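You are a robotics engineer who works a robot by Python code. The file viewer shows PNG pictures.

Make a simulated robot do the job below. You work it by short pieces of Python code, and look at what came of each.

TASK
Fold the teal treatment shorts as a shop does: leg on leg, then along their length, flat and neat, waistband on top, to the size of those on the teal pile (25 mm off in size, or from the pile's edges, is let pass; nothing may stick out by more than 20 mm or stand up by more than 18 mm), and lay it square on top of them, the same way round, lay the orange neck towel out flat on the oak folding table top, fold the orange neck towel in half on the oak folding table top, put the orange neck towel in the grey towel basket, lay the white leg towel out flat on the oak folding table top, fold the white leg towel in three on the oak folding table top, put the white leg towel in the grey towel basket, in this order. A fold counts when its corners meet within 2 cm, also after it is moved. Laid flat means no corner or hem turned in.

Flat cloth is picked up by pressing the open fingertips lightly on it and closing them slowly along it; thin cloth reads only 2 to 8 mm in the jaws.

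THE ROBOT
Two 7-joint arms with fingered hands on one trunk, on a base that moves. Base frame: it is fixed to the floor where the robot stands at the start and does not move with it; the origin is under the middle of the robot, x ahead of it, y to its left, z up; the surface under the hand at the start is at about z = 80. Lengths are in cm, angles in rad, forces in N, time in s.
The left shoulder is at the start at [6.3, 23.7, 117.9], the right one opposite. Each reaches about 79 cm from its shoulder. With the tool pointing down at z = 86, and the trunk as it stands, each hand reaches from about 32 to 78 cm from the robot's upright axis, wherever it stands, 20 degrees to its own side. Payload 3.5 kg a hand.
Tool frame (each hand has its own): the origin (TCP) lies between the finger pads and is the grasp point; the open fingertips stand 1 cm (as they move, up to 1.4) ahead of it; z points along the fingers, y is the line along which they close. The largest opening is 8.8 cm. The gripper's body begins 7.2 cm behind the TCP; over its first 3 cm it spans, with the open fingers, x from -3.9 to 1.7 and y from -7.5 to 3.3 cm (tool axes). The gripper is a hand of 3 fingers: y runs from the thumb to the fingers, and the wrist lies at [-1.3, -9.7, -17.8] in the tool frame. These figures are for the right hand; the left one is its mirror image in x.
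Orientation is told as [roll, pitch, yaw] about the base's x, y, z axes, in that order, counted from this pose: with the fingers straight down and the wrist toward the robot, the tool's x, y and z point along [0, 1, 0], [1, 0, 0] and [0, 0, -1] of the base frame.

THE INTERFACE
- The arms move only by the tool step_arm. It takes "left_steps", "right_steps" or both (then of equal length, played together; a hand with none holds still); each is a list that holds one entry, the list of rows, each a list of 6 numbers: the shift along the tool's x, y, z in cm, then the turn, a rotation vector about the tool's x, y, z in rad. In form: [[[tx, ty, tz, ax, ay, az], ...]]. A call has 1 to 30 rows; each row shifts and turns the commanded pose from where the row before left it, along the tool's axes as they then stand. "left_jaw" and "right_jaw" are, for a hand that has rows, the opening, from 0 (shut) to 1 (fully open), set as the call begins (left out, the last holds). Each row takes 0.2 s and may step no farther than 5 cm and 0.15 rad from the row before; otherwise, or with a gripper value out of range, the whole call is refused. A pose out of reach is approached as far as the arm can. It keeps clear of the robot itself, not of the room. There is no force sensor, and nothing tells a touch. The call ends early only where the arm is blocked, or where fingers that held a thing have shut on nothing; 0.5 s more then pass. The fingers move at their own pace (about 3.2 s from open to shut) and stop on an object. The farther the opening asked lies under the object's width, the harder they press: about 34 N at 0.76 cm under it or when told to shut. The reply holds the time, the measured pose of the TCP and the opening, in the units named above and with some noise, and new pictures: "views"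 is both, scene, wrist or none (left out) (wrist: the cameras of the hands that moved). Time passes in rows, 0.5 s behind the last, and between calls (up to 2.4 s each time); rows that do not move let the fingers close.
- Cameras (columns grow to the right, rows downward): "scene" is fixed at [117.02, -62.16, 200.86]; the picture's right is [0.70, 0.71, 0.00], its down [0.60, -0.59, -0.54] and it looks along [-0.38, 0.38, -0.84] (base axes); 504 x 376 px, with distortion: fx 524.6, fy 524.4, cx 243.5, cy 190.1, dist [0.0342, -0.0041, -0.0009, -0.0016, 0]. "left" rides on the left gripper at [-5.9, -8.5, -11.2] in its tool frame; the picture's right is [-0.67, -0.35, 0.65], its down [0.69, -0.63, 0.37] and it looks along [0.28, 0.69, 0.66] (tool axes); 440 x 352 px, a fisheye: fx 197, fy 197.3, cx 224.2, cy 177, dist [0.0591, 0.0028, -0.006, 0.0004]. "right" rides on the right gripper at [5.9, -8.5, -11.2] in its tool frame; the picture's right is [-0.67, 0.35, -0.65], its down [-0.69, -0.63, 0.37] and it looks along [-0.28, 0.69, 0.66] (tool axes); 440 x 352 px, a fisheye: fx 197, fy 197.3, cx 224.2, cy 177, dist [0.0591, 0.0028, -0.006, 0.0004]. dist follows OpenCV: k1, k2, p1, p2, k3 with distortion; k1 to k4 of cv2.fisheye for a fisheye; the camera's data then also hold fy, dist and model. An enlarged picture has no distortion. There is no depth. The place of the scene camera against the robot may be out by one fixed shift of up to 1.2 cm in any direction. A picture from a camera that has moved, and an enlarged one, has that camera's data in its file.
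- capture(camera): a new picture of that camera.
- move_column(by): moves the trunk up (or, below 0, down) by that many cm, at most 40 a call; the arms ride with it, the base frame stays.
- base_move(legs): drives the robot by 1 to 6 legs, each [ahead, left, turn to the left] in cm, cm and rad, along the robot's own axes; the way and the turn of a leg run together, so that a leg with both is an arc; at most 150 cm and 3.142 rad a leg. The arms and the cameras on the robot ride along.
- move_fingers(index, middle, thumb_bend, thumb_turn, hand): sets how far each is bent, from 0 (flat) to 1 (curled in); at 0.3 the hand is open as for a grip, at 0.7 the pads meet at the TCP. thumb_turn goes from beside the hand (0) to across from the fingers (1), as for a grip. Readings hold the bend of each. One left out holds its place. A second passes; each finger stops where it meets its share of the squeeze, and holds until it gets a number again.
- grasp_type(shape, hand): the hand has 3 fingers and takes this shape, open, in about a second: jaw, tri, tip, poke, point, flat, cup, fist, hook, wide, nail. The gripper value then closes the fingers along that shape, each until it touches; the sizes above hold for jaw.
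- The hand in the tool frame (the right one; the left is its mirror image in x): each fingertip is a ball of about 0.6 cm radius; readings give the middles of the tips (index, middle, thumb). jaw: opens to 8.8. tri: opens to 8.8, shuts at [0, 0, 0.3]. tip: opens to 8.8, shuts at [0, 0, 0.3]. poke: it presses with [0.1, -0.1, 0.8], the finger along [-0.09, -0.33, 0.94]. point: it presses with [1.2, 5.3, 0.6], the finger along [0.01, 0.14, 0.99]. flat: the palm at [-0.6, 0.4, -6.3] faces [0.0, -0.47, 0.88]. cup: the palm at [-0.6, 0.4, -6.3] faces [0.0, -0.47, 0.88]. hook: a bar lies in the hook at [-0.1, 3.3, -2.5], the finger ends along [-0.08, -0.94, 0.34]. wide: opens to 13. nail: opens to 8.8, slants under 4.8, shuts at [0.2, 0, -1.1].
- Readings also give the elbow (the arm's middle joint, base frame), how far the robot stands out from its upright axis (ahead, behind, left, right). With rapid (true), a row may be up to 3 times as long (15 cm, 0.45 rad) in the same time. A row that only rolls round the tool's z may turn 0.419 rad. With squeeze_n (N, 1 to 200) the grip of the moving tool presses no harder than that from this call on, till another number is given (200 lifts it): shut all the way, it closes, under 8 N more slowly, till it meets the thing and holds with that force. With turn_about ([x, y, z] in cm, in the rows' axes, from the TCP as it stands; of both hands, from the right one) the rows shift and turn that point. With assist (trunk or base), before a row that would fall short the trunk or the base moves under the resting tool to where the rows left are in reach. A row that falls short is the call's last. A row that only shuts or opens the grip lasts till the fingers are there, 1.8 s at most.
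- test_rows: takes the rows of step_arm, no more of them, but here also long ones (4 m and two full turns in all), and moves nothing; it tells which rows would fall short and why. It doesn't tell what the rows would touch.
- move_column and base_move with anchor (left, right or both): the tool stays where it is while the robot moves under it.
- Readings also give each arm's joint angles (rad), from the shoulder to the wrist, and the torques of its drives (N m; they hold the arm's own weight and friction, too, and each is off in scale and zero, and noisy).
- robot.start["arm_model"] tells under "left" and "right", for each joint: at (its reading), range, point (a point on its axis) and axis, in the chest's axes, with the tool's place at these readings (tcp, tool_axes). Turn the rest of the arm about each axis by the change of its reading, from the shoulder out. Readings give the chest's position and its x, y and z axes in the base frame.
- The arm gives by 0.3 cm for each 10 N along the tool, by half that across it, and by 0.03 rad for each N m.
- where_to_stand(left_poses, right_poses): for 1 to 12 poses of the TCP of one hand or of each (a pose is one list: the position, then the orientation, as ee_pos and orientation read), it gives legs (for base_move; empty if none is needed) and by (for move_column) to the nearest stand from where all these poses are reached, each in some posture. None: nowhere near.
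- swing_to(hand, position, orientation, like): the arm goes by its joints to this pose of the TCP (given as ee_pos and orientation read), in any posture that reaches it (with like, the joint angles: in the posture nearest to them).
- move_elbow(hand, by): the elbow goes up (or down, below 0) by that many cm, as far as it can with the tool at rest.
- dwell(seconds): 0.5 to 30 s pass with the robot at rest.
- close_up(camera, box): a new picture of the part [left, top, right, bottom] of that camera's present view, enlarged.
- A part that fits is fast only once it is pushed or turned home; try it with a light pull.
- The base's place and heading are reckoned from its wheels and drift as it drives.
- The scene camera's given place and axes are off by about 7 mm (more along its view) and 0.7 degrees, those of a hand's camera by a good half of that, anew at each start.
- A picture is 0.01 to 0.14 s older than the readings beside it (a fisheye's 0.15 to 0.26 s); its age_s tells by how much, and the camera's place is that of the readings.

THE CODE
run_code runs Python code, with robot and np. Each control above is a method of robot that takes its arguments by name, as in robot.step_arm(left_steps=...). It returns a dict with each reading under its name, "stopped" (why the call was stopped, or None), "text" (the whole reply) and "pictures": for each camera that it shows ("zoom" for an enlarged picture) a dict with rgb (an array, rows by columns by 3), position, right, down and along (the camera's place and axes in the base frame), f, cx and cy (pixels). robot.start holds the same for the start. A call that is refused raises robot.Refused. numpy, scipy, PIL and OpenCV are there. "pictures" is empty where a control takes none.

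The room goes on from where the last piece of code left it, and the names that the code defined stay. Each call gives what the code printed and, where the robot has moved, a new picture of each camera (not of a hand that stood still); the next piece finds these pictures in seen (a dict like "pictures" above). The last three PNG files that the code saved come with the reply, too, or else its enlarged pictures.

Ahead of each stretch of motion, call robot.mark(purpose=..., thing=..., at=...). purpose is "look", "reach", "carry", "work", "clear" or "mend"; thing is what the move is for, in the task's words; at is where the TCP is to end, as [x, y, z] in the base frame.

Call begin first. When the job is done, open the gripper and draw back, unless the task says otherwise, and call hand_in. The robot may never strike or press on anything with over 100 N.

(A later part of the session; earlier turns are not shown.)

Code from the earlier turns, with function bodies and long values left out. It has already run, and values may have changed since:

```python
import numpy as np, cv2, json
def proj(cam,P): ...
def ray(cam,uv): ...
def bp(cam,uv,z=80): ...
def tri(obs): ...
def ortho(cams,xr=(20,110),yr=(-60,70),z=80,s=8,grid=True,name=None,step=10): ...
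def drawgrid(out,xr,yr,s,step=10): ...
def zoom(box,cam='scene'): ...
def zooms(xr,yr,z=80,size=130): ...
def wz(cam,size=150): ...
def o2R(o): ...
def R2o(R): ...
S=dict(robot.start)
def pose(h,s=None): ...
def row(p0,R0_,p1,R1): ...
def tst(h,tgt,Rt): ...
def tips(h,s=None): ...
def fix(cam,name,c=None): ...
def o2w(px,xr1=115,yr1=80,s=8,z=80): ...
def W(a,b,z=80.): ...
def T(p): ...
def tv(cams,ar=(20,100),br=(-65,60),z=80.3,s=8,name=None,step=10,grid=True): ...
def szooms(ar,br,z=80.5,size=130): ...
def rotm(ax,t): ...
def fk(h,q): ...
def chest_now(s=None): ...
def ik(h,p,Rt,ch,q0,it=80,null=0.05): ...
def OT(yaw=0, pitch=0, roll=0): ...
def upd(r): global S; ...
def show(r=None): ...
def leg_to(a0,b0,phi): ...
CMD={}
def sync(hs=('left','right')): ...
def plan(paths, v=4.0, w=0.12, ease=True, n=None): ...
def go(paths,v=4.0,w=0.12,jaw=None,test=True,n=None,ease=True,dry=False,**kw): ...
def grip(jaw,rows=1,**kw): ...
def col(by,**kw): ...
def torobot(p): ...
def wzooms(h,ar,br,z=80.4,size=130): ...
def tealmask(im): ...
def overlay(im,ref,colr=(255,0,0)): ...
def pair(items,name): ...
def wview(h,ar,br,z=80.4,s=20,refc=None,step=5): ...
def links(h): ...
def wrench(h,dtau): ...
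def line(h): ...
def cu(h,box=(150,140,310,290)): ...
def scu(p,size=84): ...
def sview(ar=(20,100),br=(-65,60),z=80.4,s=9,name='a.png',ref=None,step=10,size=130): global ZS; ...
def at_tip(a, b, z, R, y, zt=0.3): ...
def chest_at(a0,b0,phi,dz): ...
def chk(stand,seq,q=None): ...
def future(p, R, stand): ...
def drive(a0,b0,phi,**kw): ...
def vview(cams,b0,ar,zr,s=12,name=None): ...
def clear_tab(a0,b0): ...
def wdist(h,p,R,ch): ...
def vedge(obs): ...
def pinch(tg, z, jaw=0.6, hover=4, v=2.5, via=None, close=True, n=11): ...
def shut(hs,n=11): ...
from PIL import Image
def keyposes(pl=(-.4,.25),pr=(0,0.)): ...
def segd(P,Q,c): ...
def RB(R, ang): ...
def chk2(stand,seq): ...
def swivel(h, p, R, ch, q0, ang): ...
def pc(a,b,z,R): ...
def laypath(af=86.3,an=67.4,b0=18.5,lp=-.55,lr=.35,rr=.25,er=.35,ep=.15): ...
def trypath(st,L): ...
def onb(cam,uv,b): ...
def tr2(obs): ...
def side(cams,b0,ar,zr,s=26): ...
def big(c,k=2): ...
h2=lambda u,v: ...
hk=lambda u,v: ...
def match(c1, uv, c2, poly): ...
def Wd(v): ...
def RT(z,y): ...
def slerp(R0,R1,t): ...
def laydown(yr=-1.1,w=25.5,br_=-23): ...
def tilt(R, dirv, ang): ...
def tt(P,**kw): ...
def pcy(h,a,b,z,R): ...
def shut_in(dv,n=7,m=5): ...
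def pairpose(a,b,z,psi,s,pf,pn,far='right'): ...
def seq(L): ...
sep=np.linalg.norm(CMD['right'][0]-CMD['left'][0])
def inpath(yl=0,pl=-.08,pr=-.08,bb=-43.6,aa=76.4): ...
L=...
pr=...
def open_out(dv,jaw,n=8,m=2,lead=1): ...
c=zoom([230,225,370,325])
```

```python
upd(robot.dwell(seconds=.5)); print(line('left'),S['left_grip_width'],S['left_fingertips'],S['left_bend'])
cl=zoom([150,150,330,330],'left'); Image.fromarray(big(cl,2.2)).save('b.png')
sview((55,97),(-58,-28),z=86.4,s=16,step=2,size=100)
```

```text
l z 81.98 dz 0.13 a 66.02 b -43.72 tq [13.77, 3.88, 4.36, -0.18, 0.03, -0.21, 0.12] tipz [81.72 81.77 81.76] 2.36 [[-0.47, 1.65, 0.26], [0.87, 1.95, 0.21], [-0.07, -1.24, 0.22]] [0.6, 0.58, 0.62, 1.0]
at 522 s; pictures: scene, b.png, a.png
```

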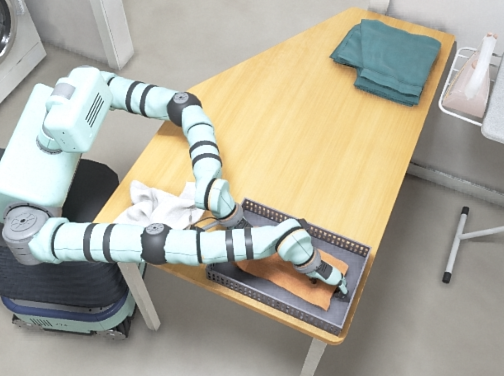

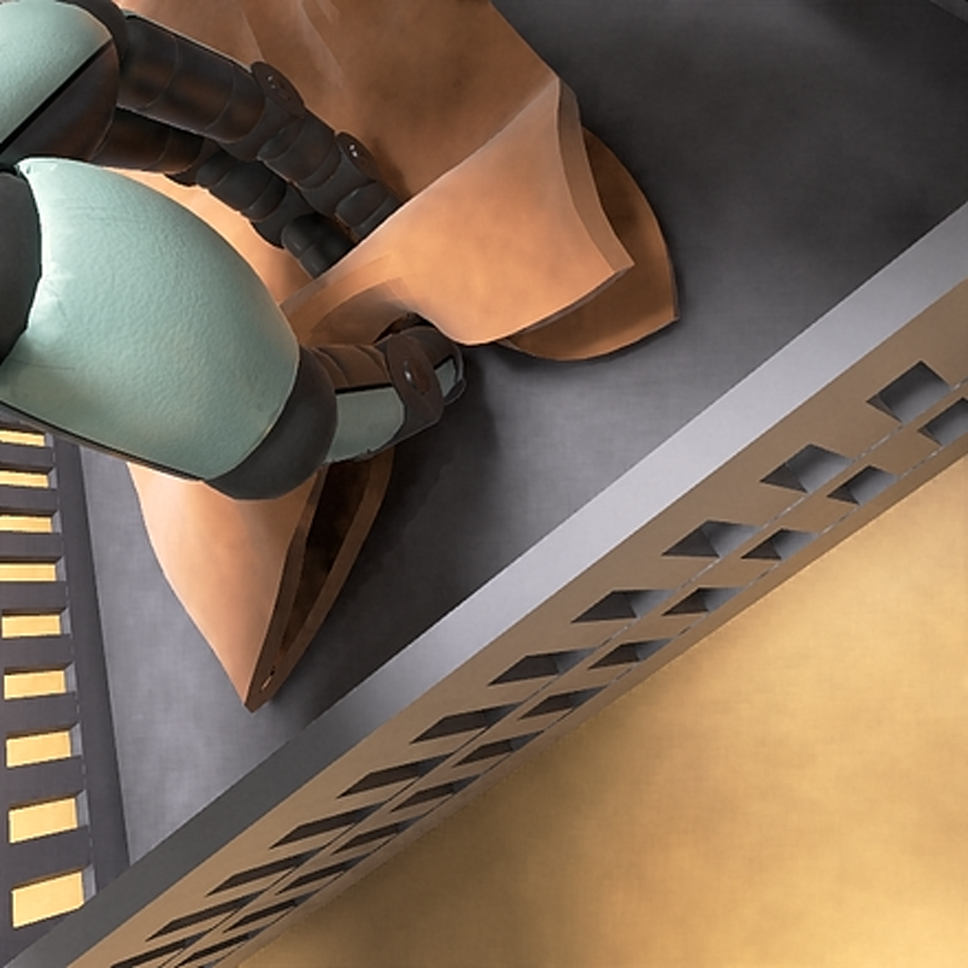

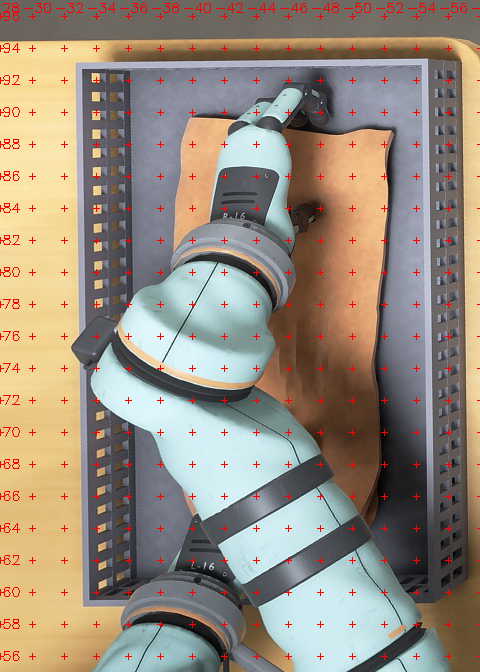

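```python
go({'left':[(CMD['left'][0]+Wd((0,0,1.0)),CMD['left'][1])]},n=6,jaw={'left':.55},test=False); print(S['left_grip_width'],S['left_fingertips'])
P={'right':[(W(86,-43.8,86),OT(0,-.08)),(W(81,-45,93),OT(0,-.2)),(W(76,-50,97),OT(0,-.25))],'left':[(W(66,-43.5,86.5),OT(0,0)),(W(63,-39,94),OT(-.15,-.1)),(W(59,-31,97),OT(-.35,-.15))]}
go(P,v=2.6); show()
sview((55,97),(-58,-28),z=81.2,s=20,step=2,size=90)
pair([cu('left',(170,40,370,240)),cu('right',(40,90,260,310))],'b.png')
```

```text
4.86 [[-0.42, 2.96, 0.34], [0.95, 2.99, 0.21], [0.01, -3.12, 0.17]]
left T [ 58.81 -30.93  97.02] rpy [-0.003 -0.148 -0.348] w 4.86 q [2.19, 0.87, -1.0, 1.57, 1.87, -1.54, 1.02] elb [ 30.  -6. 102.]
right T [ 75.88 -50.    97.14] rpy [ 0.    -0.25   0.001] w 4.83 q [2.65, 1.21, -1.9, 1.51, 1.72, -1.42, 1.63] elb [ 46. -75. 110.]
t 527.3 base [ -1.4 -50.9] 19.6 chest [24.0, -41.84, 92.59] pitch 0.469 travel [-3.3, 42.1] stopped None
at 527 s; pictures: scene, right, left, a.png, b.png
```

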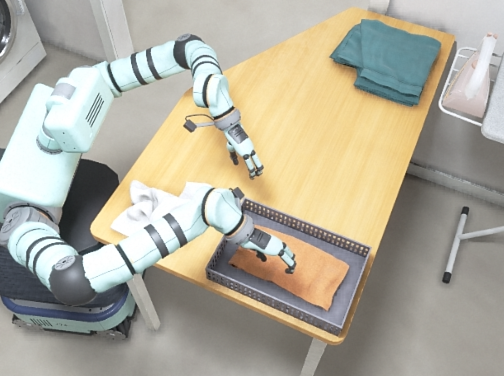

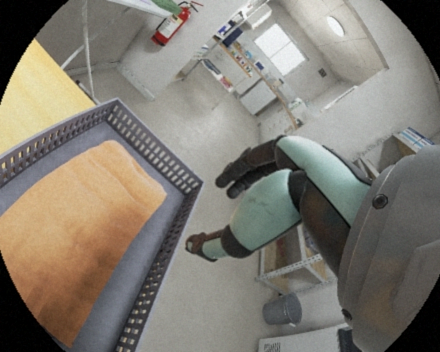

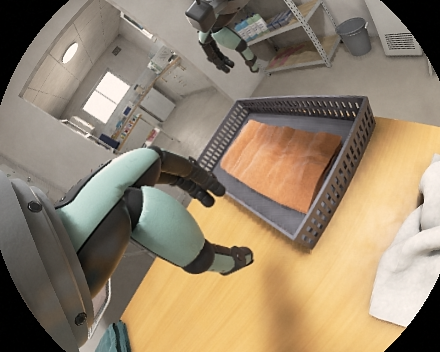

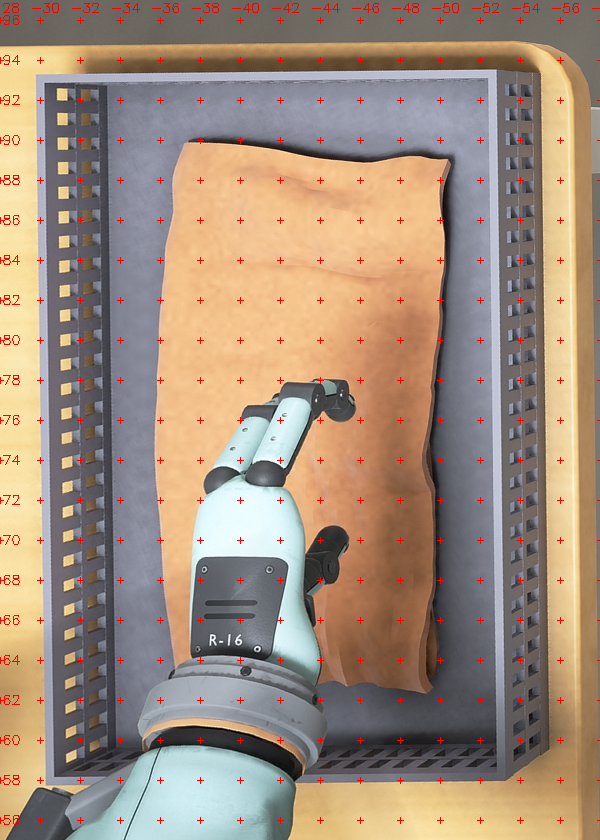

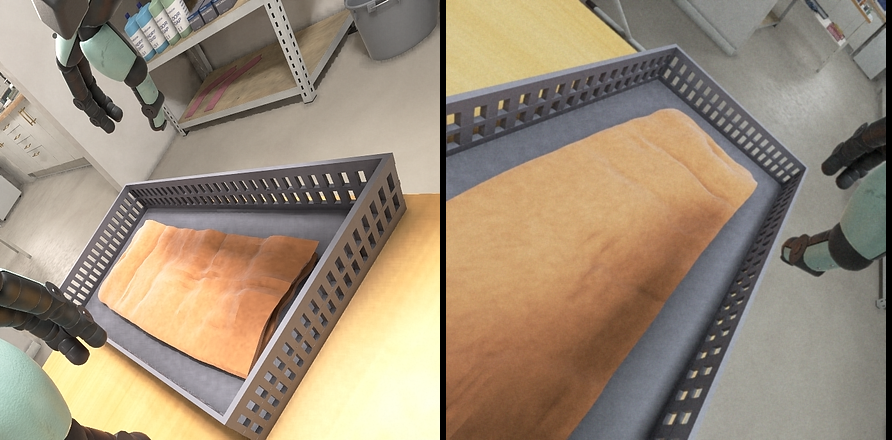

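```python
c1=zoom([305,255,365,318]); c2=zoom([220,245,262,277]); c3=zoom([300,115,350,165],'left'); c4=zoom([95,132,175,212],'right')
Image.fromarray(big(c1,2.4)).save('z.png'); pair([big(c2,1.7),big(c3,1.45)],'a.png'); Image.fromarray(big(c4,2)).save('b.png')
```

```text
at 527 s; pictures: z.png, a.png, b.png
```

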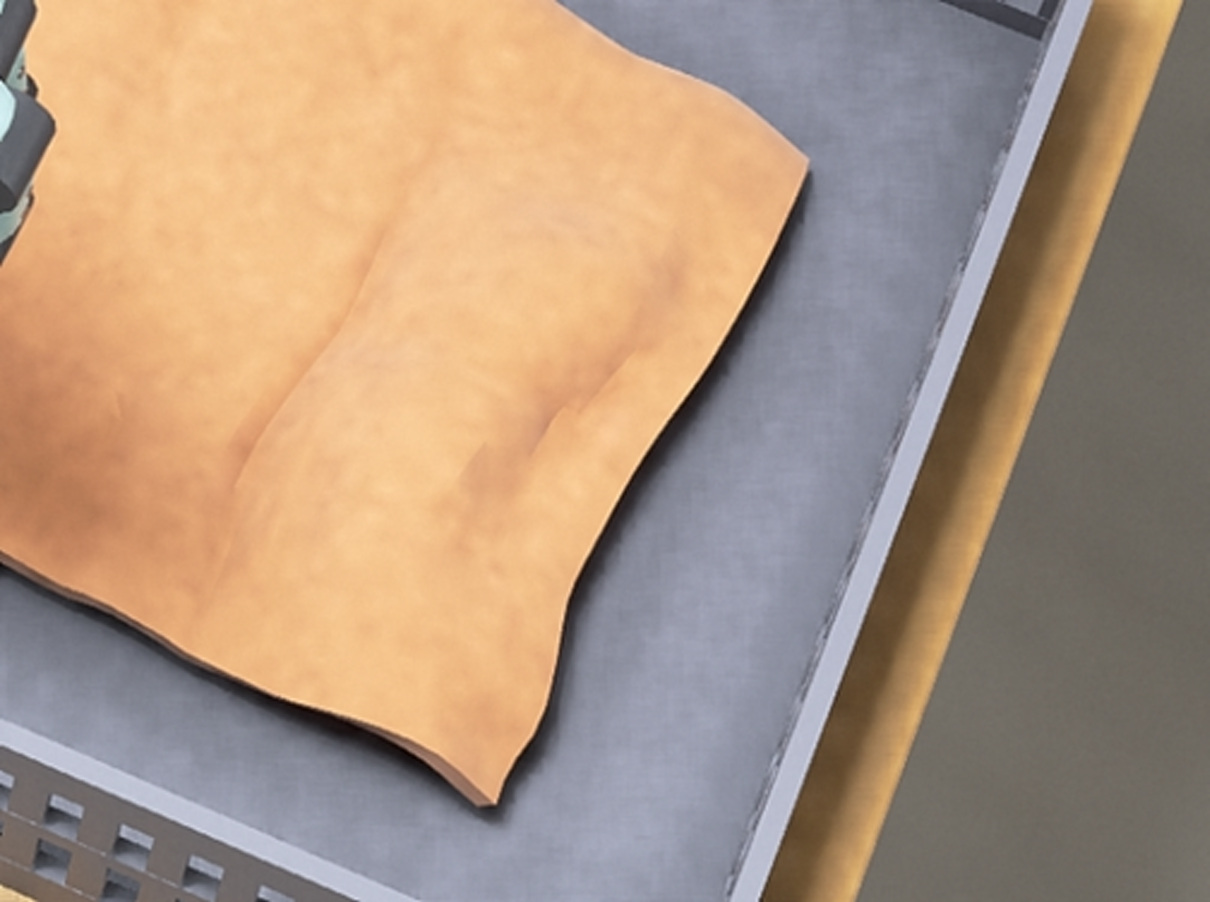

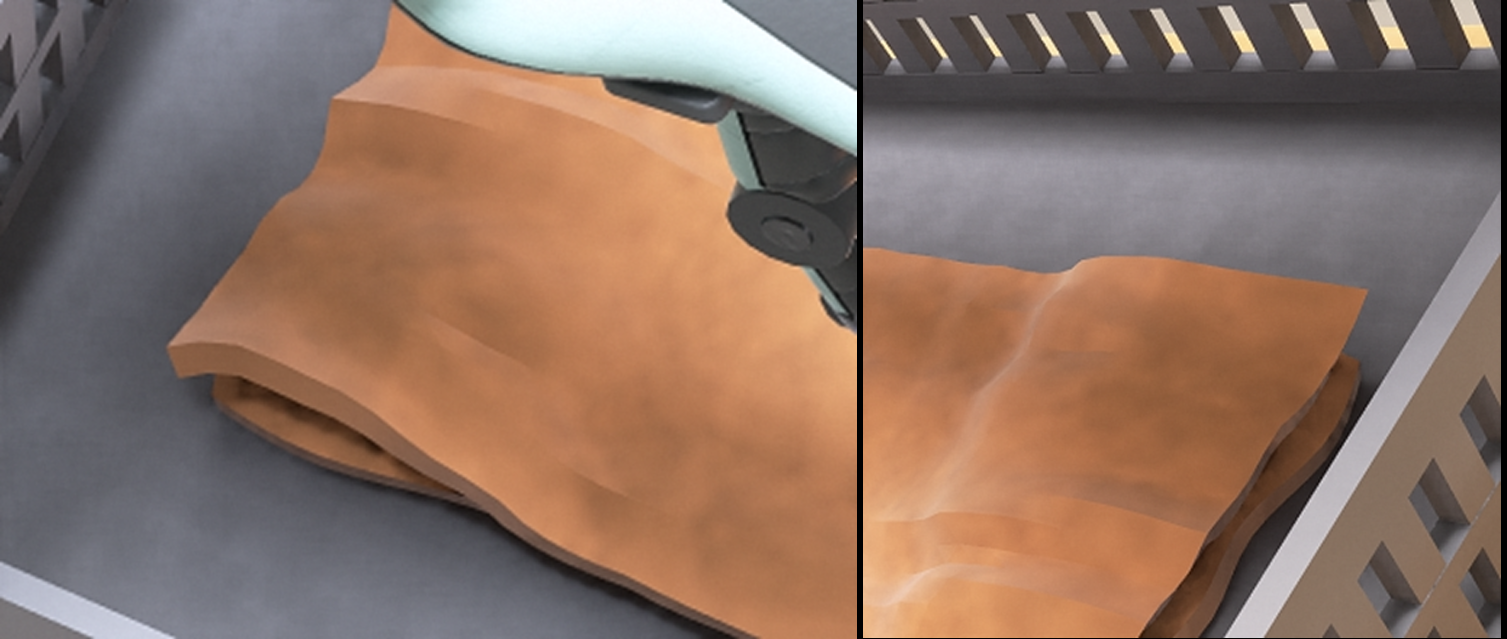

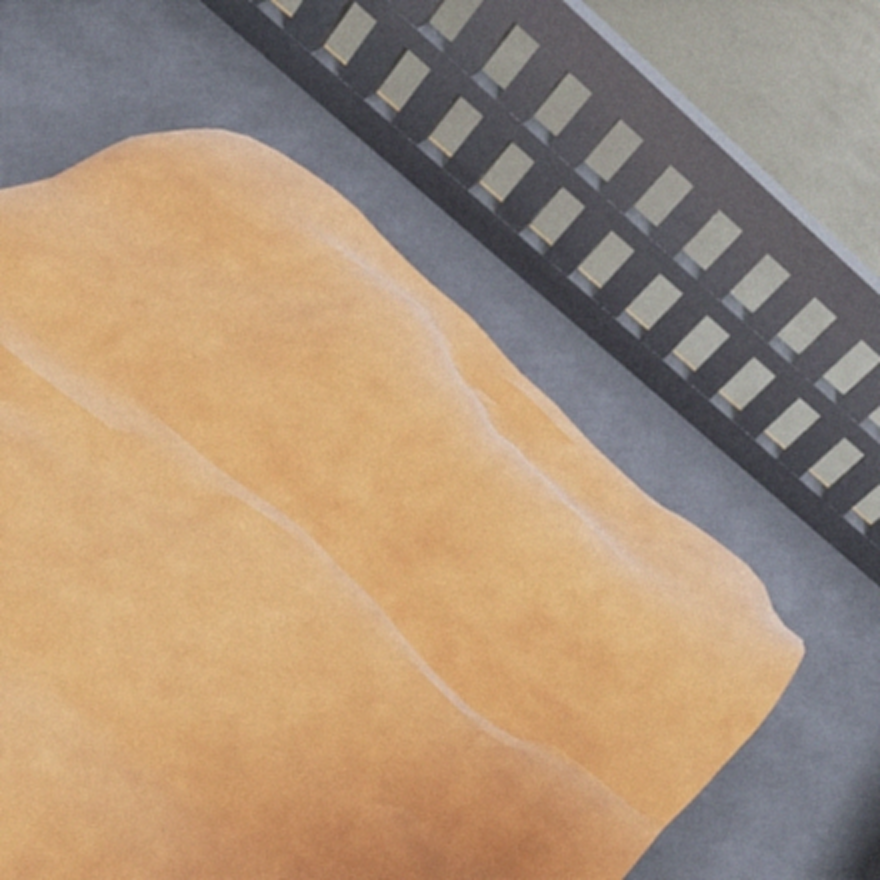

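```python
robot.mark(purpose='look',thing='orange neck towel',at=W(82,-63.5,80).tolist())
P={'right':[(W(79,-61,94),OT(.6,-.35)),(W(81.5,-64,86),OT(1.05,-.45)),(W(82,-64,80),OT(1.15,-.45))]}
print(tt(P,v=3,w=.13)); go(P,v=3,w=.13); show()
cam=zoom([0,0,440,352],'right')
uv=np.ravel(proj(cam,W(86.5,-47.5,81))); print(T(cam['position']),uv)
```

```text
[]
left T [ 58.83 -30.99  97.03] rpy [-0.003 -0.148 -0.348] w 4.86 q [2.19, 0.87, -1.0, 1.57, 1.87, -1.54, 1.02] elb [ 30.  -6. 102.]
right T [ 81.94 -64.07  80.1 ] rpy [ 0.003 -0.452  1.15 ] w 4.83 q [1.55, 1.37, -0.99, 0.91, 2.88, -1.17, -0.9] elb [ 47. -84.  92.]
t 530.4 base [ -1.4 -50.9] 19.6 chest [24.06, -41.89, 92.58] pitch 0.47 travel [-3.3, 42.1] stopped None
[ 71.3900251  -73.16723253  86.41      ] [216.53796351 197.52000839]
at 530 s; pictures: scene, right, 1913_zoom.png
```

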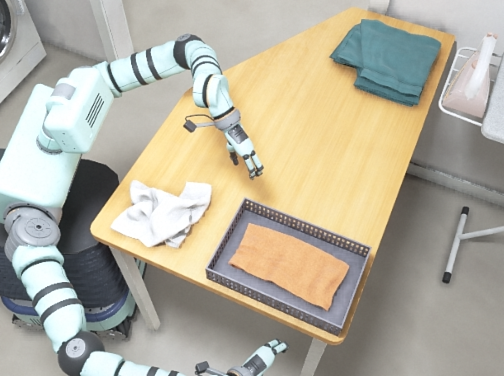

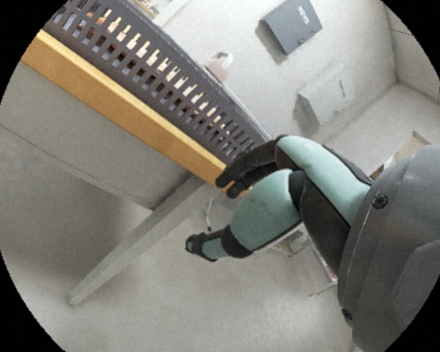

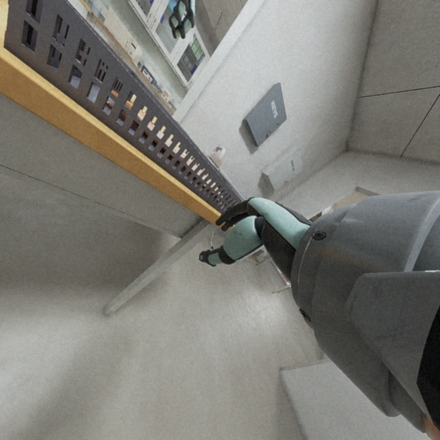

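```python
cs=[zoom([175,95,235,155],'right'),zoom([140,65,200,125],'right')]
im=np.vstack([side(cs[::-1],-48,(72,94),(79,86),s=60)]); Image.fromarray(im).save('b.png')
Image.fromarray(big(cs[0],2.2)).save('z.png')
sview((55,97),(-58,-28),z=81.2,s=20,step=2,size=90)
```

```text
at 530 s; pictures: b.png, z.png, a.png
```

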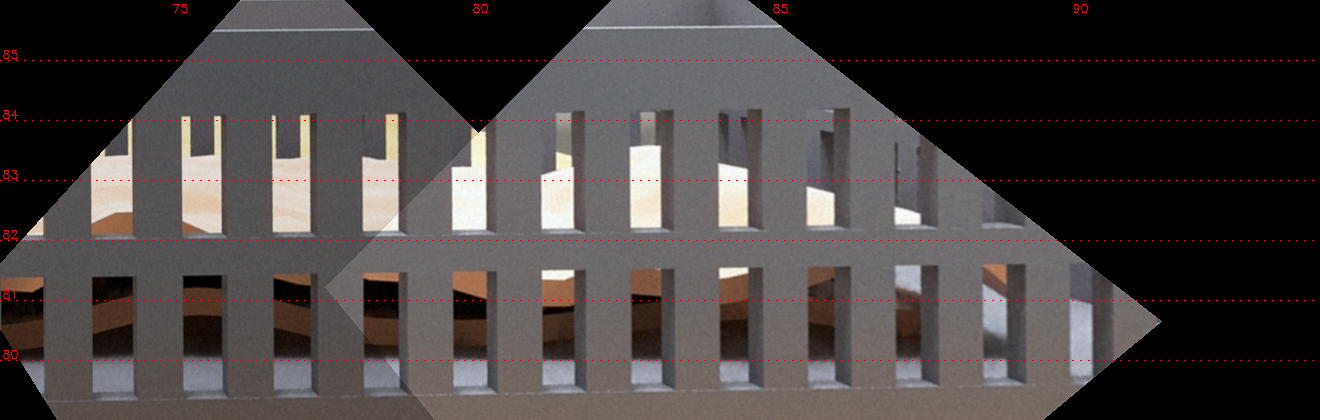

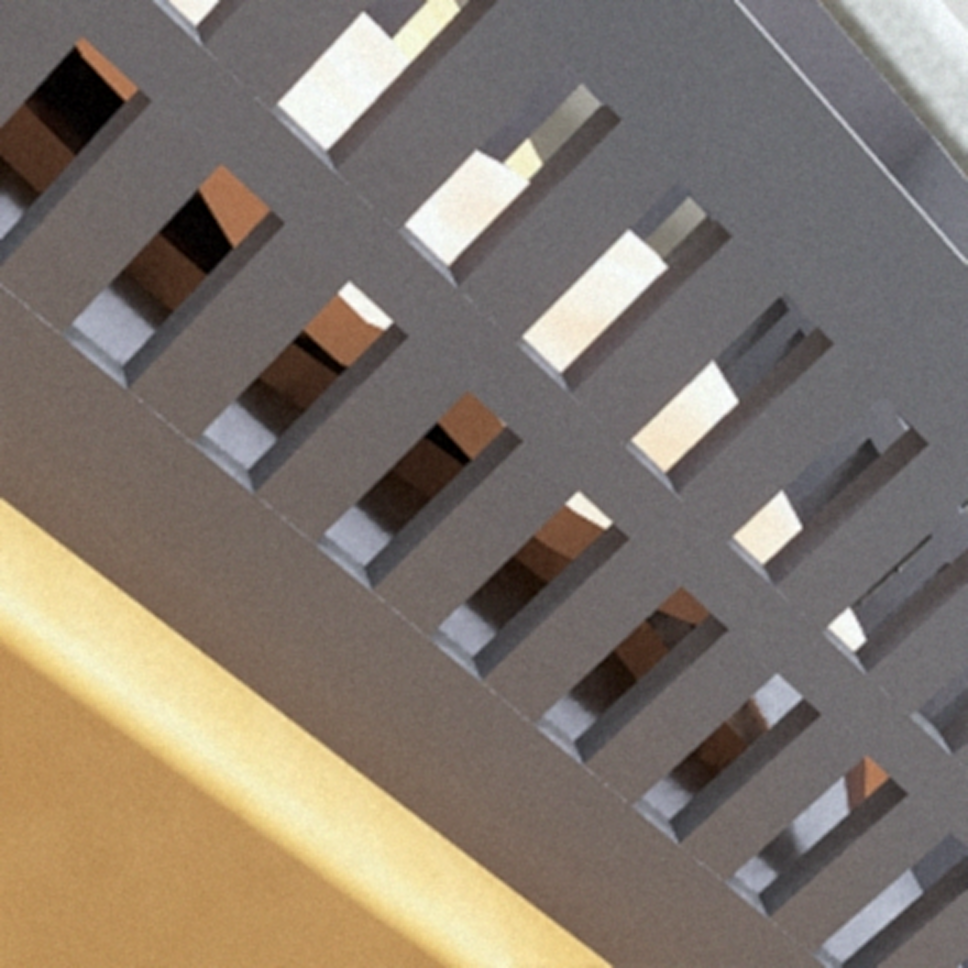

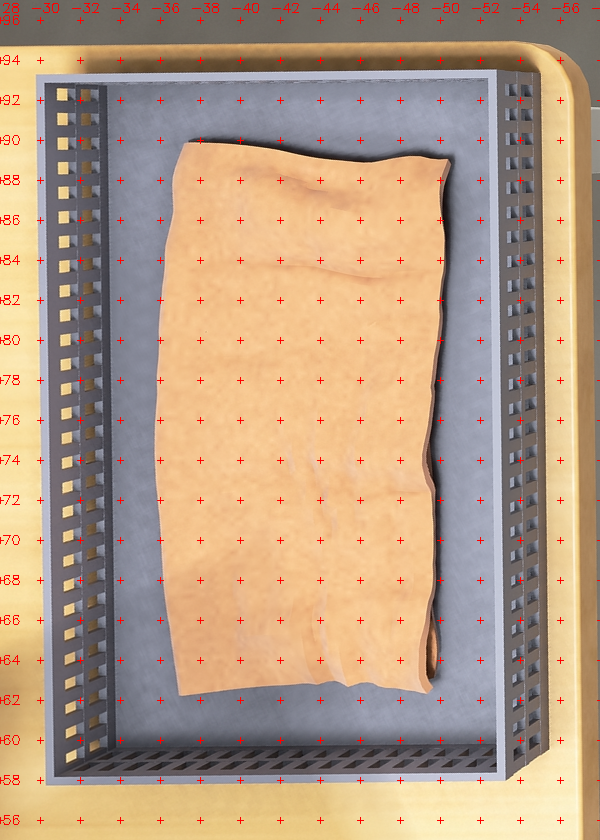

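```python
csA=cs
go({'right':[(W(79,-64,78),OT(1.15,-.45))]},v=2)
def zat(h,P,half=30):
    p,R=pose(h); sg=1 if h=='right' else -1
    pos=p+R@np.array([5.9*sg,-8.5,-11.2]); rt=R@np.array([-.67,.35*sg,-.65*sg]); dn=R@np.array([-.69*sg,-.63,.37]); al=R@np.array([-.28*sg,.69,.66])
    d=P-pos; x,y,z=d@rt,d@dn,d@al; r_=np.hypot(x,y); th=np.arctan2(r_,z); th=th*(1+.0591*th**2+.0028*th**4-.006*th**6)
    u,v=224.2+197*th*x/r_,177+197*th*y/r_
    return zoom([int(max(0,u-half)),int(max(0,v-half)),int(min(439,u+half)),int(min(351,v+half))],h)
csB=[zat('right',W(86.5,-48,81),26),zat('right',W(79,-48,81),26)]
csA2=[csA[0]]
im=np.vstack([side(csA[::-1],-48,(76,94),(79,84),s=80),side(csB[::-1],-48,(76,94),(79,84),s=80)]); im=np.clip((im/255.)**.7*255,0,255).astype(np.uint8); Image.fromarray(im).save('b.png'); print(T(csB[0]['position']))
```

```text
[ 68.43065958 -73.11105682  84.41      ]
at 531 s; pictures: scene, right, b.png
```

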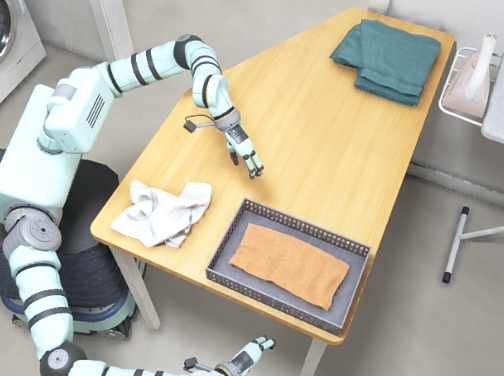

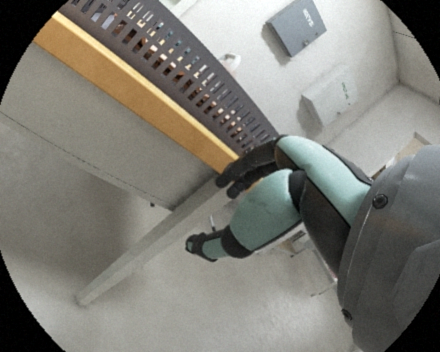

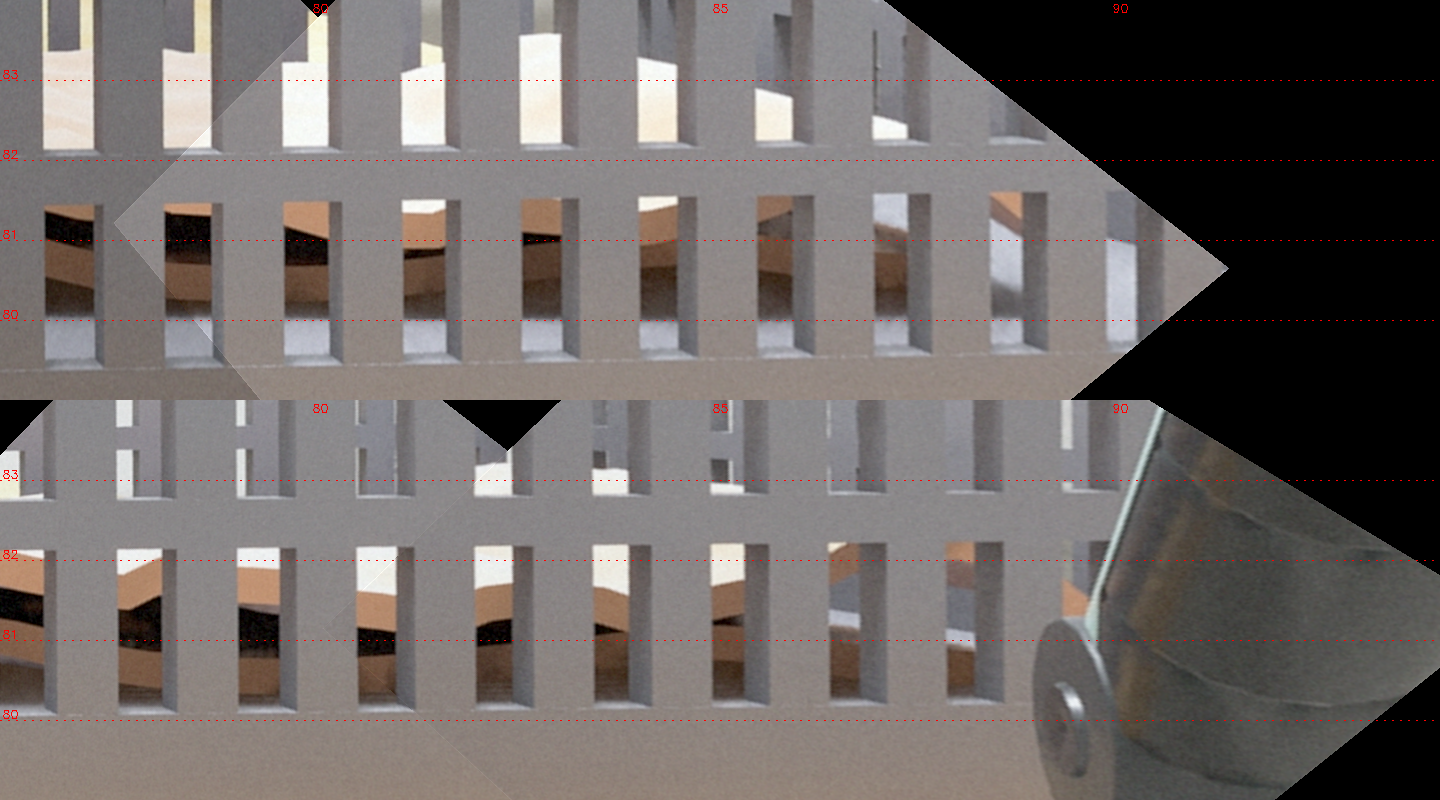

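```python
robot.mark(purpose='reach',thing='white leg towel',at=W(52,-56,96).tolist())
go({'right':[(W(76,-65,88),OT(1.0,-.4)),(W(66,-63,94),OT(.6,-.2)),(W(54,-58,94),OT(.35,0))]},v=3.5,w=.13)
col(11.5,anchor='both'); show()
ar,br=(24,54),(-57,-27)
i4=sview(ar,br,z=82,s=28,step=2,name=None,size=84); pair([i4],'a.png')
cl=zat('left',W(40,-42,82),75); cr=zat('right',W(40,-42,82),75)
Image.fromarray(big(cl,2.2)).save('b.png'); Image.fromarray(big(cr,2.2)).save('z.png')
```

```text
left T [ 58.92 -30.96  96.96] rpy [ 0.003 -0.148 -0.349] w 4.86 q [1.74, 0.74, -1.1, 1.49, 1.56, -1.2, 0.83] elb [ 25.  -8. 109.]
right T [ 53.96 -57.96  94.01] rpy [-0.005 -0.002  0.349] w 4.83 q [1.41, 1.55, -0.94, 2.28, 1.63, -1.54, 1.61] elb [ 38. -90. 111.]
t 537.0 base [ -1.4 -50.9] 19.6 chest [19.3, -45.7, 106.22] pitch 0.255 travel [-14.8, 30.6] stopped None
at 537 s; pictures: scene, right, a.png, b.png, z.png
```

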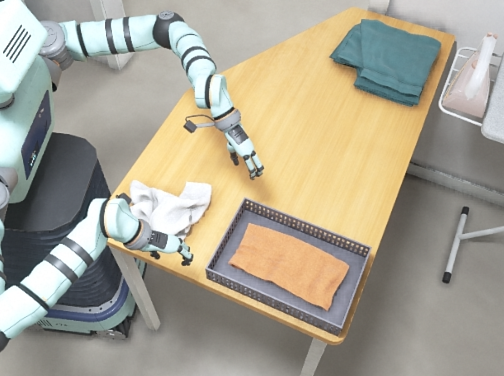

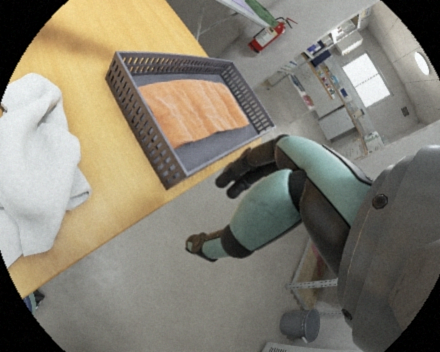

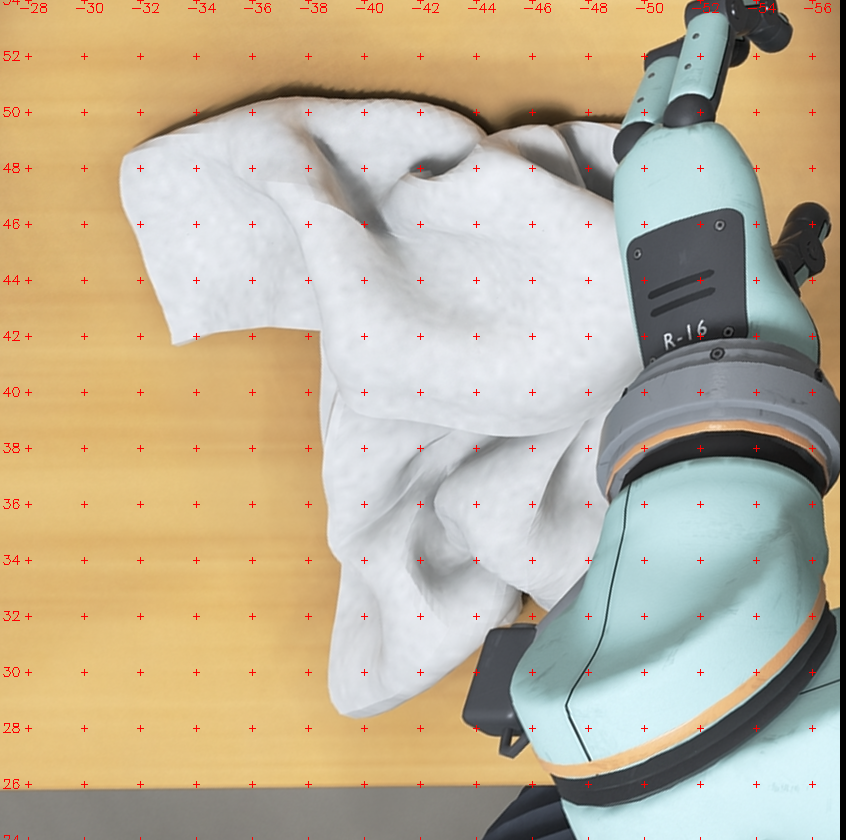

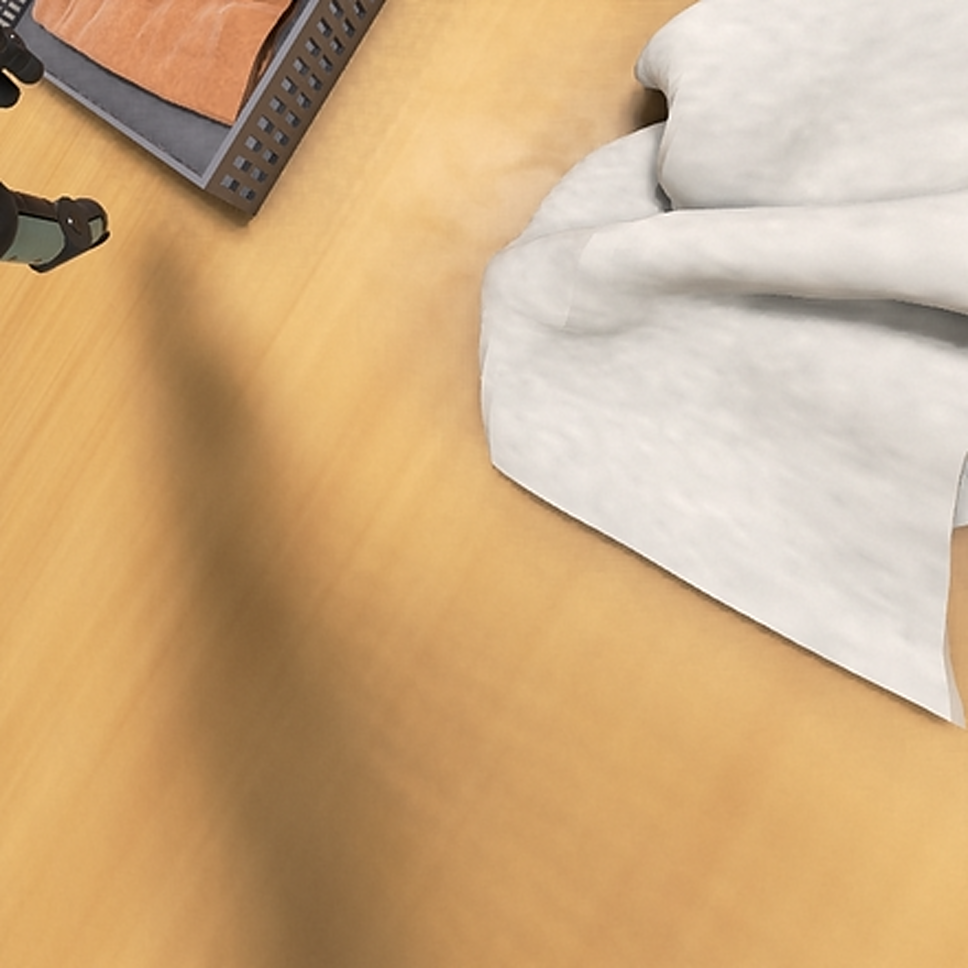

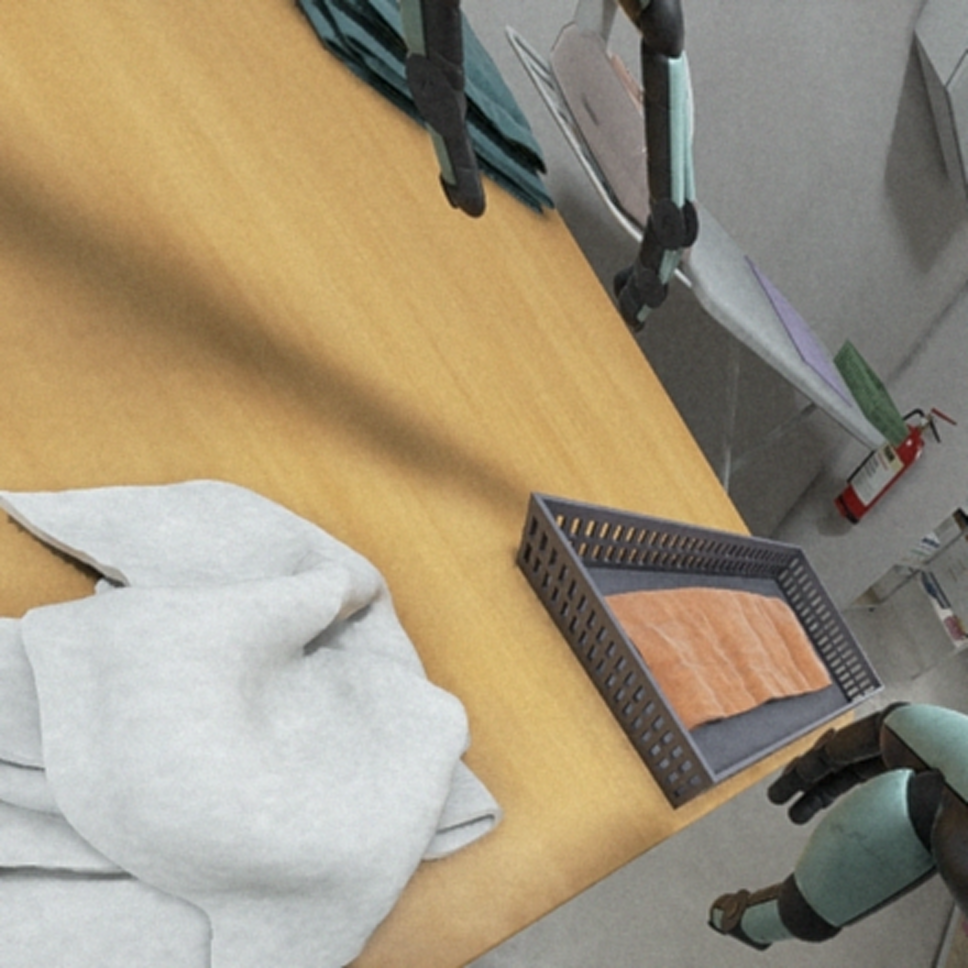

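```python
robot.mark(purpose='reach',thing='white leg towel',at=W(42.6,-33.5,81.3).tolist())
RA=OT(.1,-.08)
go({'left':[(W(48,-32.5,93),OT(-.05,-.1)),(W(42.6,-33.6,87),RA)]},v=3,jaw={'left':.45}); show()
ar,br=(36,54),(-44,-26)
i5=wview('left',ar,br,z=81.2,s=30,step=2); i6=wview('right',ar,br,z=81.2,s=30,step=2); pair([i5,i6],'a.png')
Image.fromarray(big(zat('left',W(44,-35,81),70),2)).save('b.png')
```

```text
left T [ 42.53 -33.62  87.07] rpy [-0.002 -0.08   0.097] w 3.91 q [1.7, 0.82, -1.37, 2.22, 1.33, -1.74, 2.14] elb [ 24.  -6. 108.]
right T [ 53.93 -57.98  94.1 ] rpy [-0.005 -0.004  0.349] w 4.83 q [1.41, 1.55, -0.94, 2.27, 1.63, -1.54, 1.61] elb [ 38. -90. 111.]
t 539.0 base [ -1.4 -50.9] 19.6 chest [19.26, -45.74, 106.23] pitch 0.255 travel [-14.8, 30.6] stopped None
at 539 s; pictures: scene, left, a.png, b.png
```

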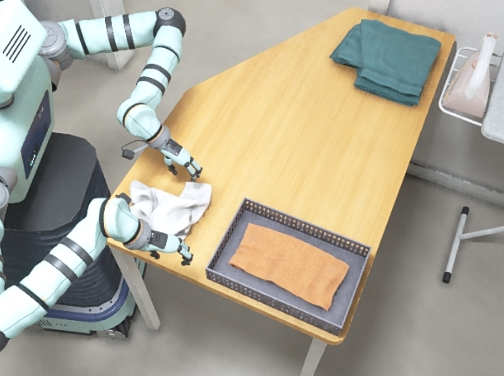

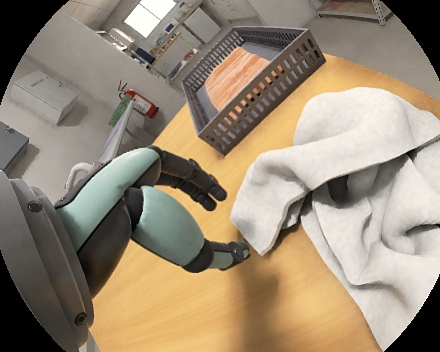

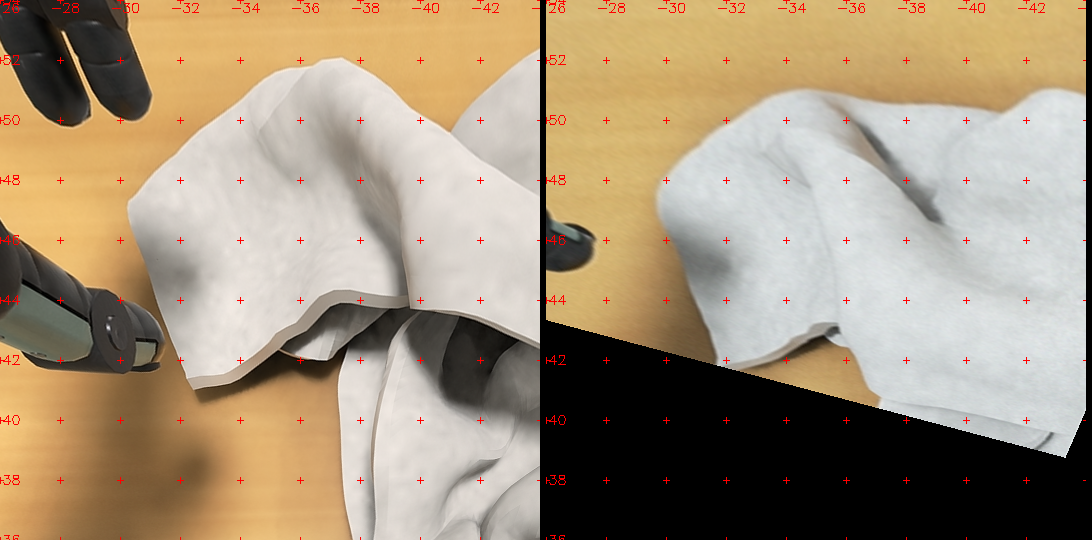

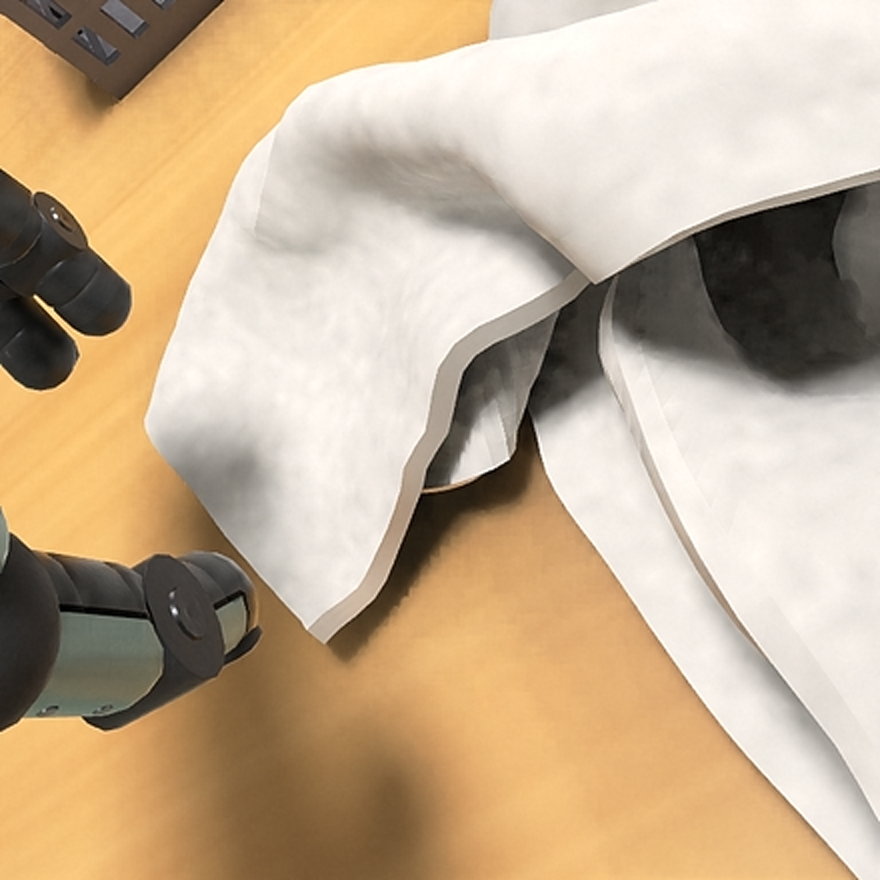

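```python
RA=OT(.25,-.05)
go({'left':[(W(42.8,-33.5,84.5),RA),(W(42.9,-33.5,82.0),RA)]},v=1.5,jaw={'left':.38})
for z in(81.4,81.1,80.9,80.75):
    go({'left':[(W(42.9,-33.5,z),RA)]},v=.7,test=False); print(line('left'))
    if pose('left')[0][2]-CMD['left'][0][2]>.12: break
i1=cu('left',(160,140,340,320))
shut(['left'],8)
i2=cu('left',(160,140,340,320))
robot.mark(purpose='carry',thing='white leg towel',at=W(56,-5,130).tolist())
go({'left':[(W(43,-33.5,85),RA),(W(43.5,-33.5,90),OT(.2,-.1))]},v=1.8)
pair([i1,i2,cu('left',(160,140,340,320))],'b.png'); print(S['left_fingertips'])
```

```text
l z 81.49 dz 0.09 a 42.86 b -33.55 tq [11.16, 2.76, 4.72, 0.85, -0.24, -0.24, 0.08] tipz [81.13 81.22 81.07]
l z 81.30 dz 0.20 a 42.86 b -33.51 tq [10.23, 2.02, 4.1, 0.91, 0.1, 0.01, 0.07] tipz [81.12 81.19 80.87]
l z 81.43 dz 0.29 a 42.87 b -33.49 tq [9.43, 1.74, 3.24, 1.56, 0.44, 0.22, 0.05] tipz [81.13 81.1  81.07] 0.0 [[-0.61, 0.6, 0.34], [0.88, 0.61, 0.36], [-0.07, -0.55, 0.33]]
[[-0.61, 0.6, 0.34], [0.88, 0.61, 0.36], [-0.07, -0.55, 0.33]]
at 547 s; pictures: scene, left, b.png
```

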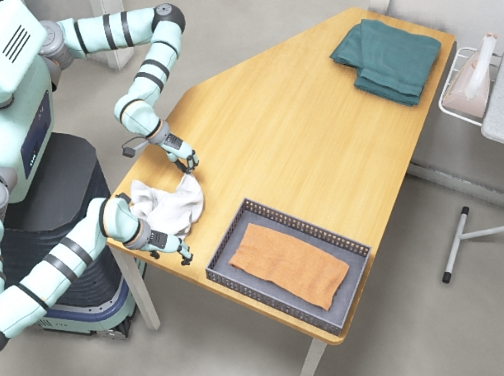

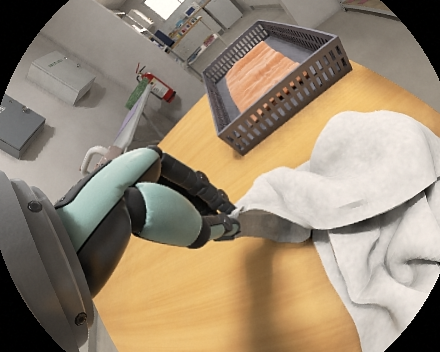

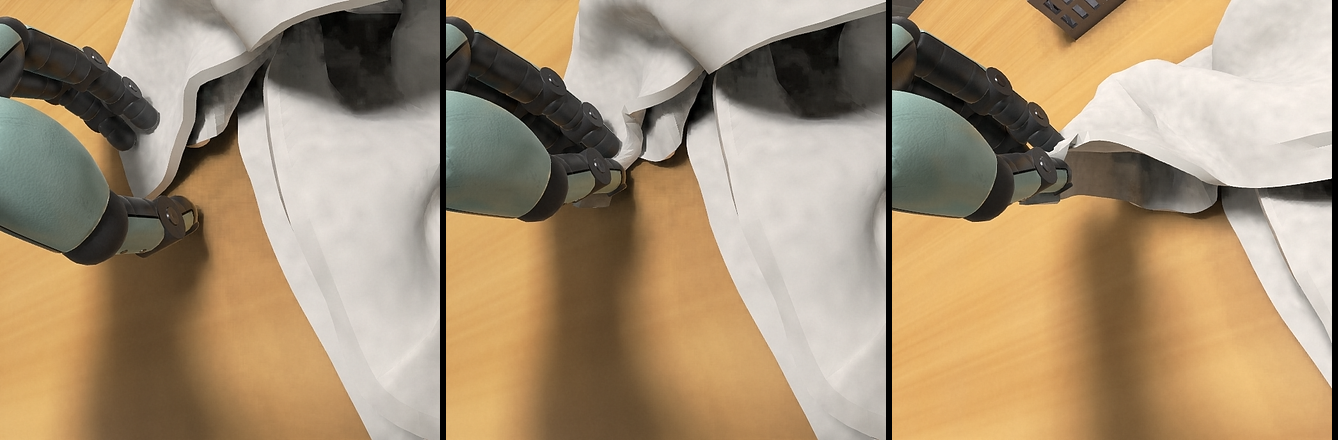

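```python
go({'left':[(W(45,-34,105),OT(.15,-.25)),(W(48,-32,122),OT(.1,-.45)),(W(51,-28,134),OT(.1,-.55))],
    'right':[(W(54,-59,97),OT(.45,-.05)),(W(53,-60,102),OT(.6,-.15)),(W(52,-60,105),OT(.8,-.25))]},v=2.6)
upd(robot.dwell(seconds=.6)); show()
c=zoom([120,0,340,220]); Image.fromarray(big(c)).save('z.png')
```

```text
left T [ 50.93 -27.87 134.01] rpy [-0.004 -0.546  0.101] w 0.0 q [2.33, 0.87, -0.91, 1.4, 1.7, -1.79, 1.38] elb [ 20. -11. 126.]
right T [ 51.98 -60.1  105.11] rpy [ 0.002 -0.248  0.799] w 4.83 q [1.36, 1.95, -0.74, 2.27, 1.96, -0.93, 0.7] elb [ 28. -95. 117.]
t 552.3 base [ -1.4 -50.9] 19.6 chest [19.23, -45.78, 106.23] pitch 0.254 travel [-14.8, 30.6] stopped None
at 552 s; pictures: scene, right, left, z.png
```

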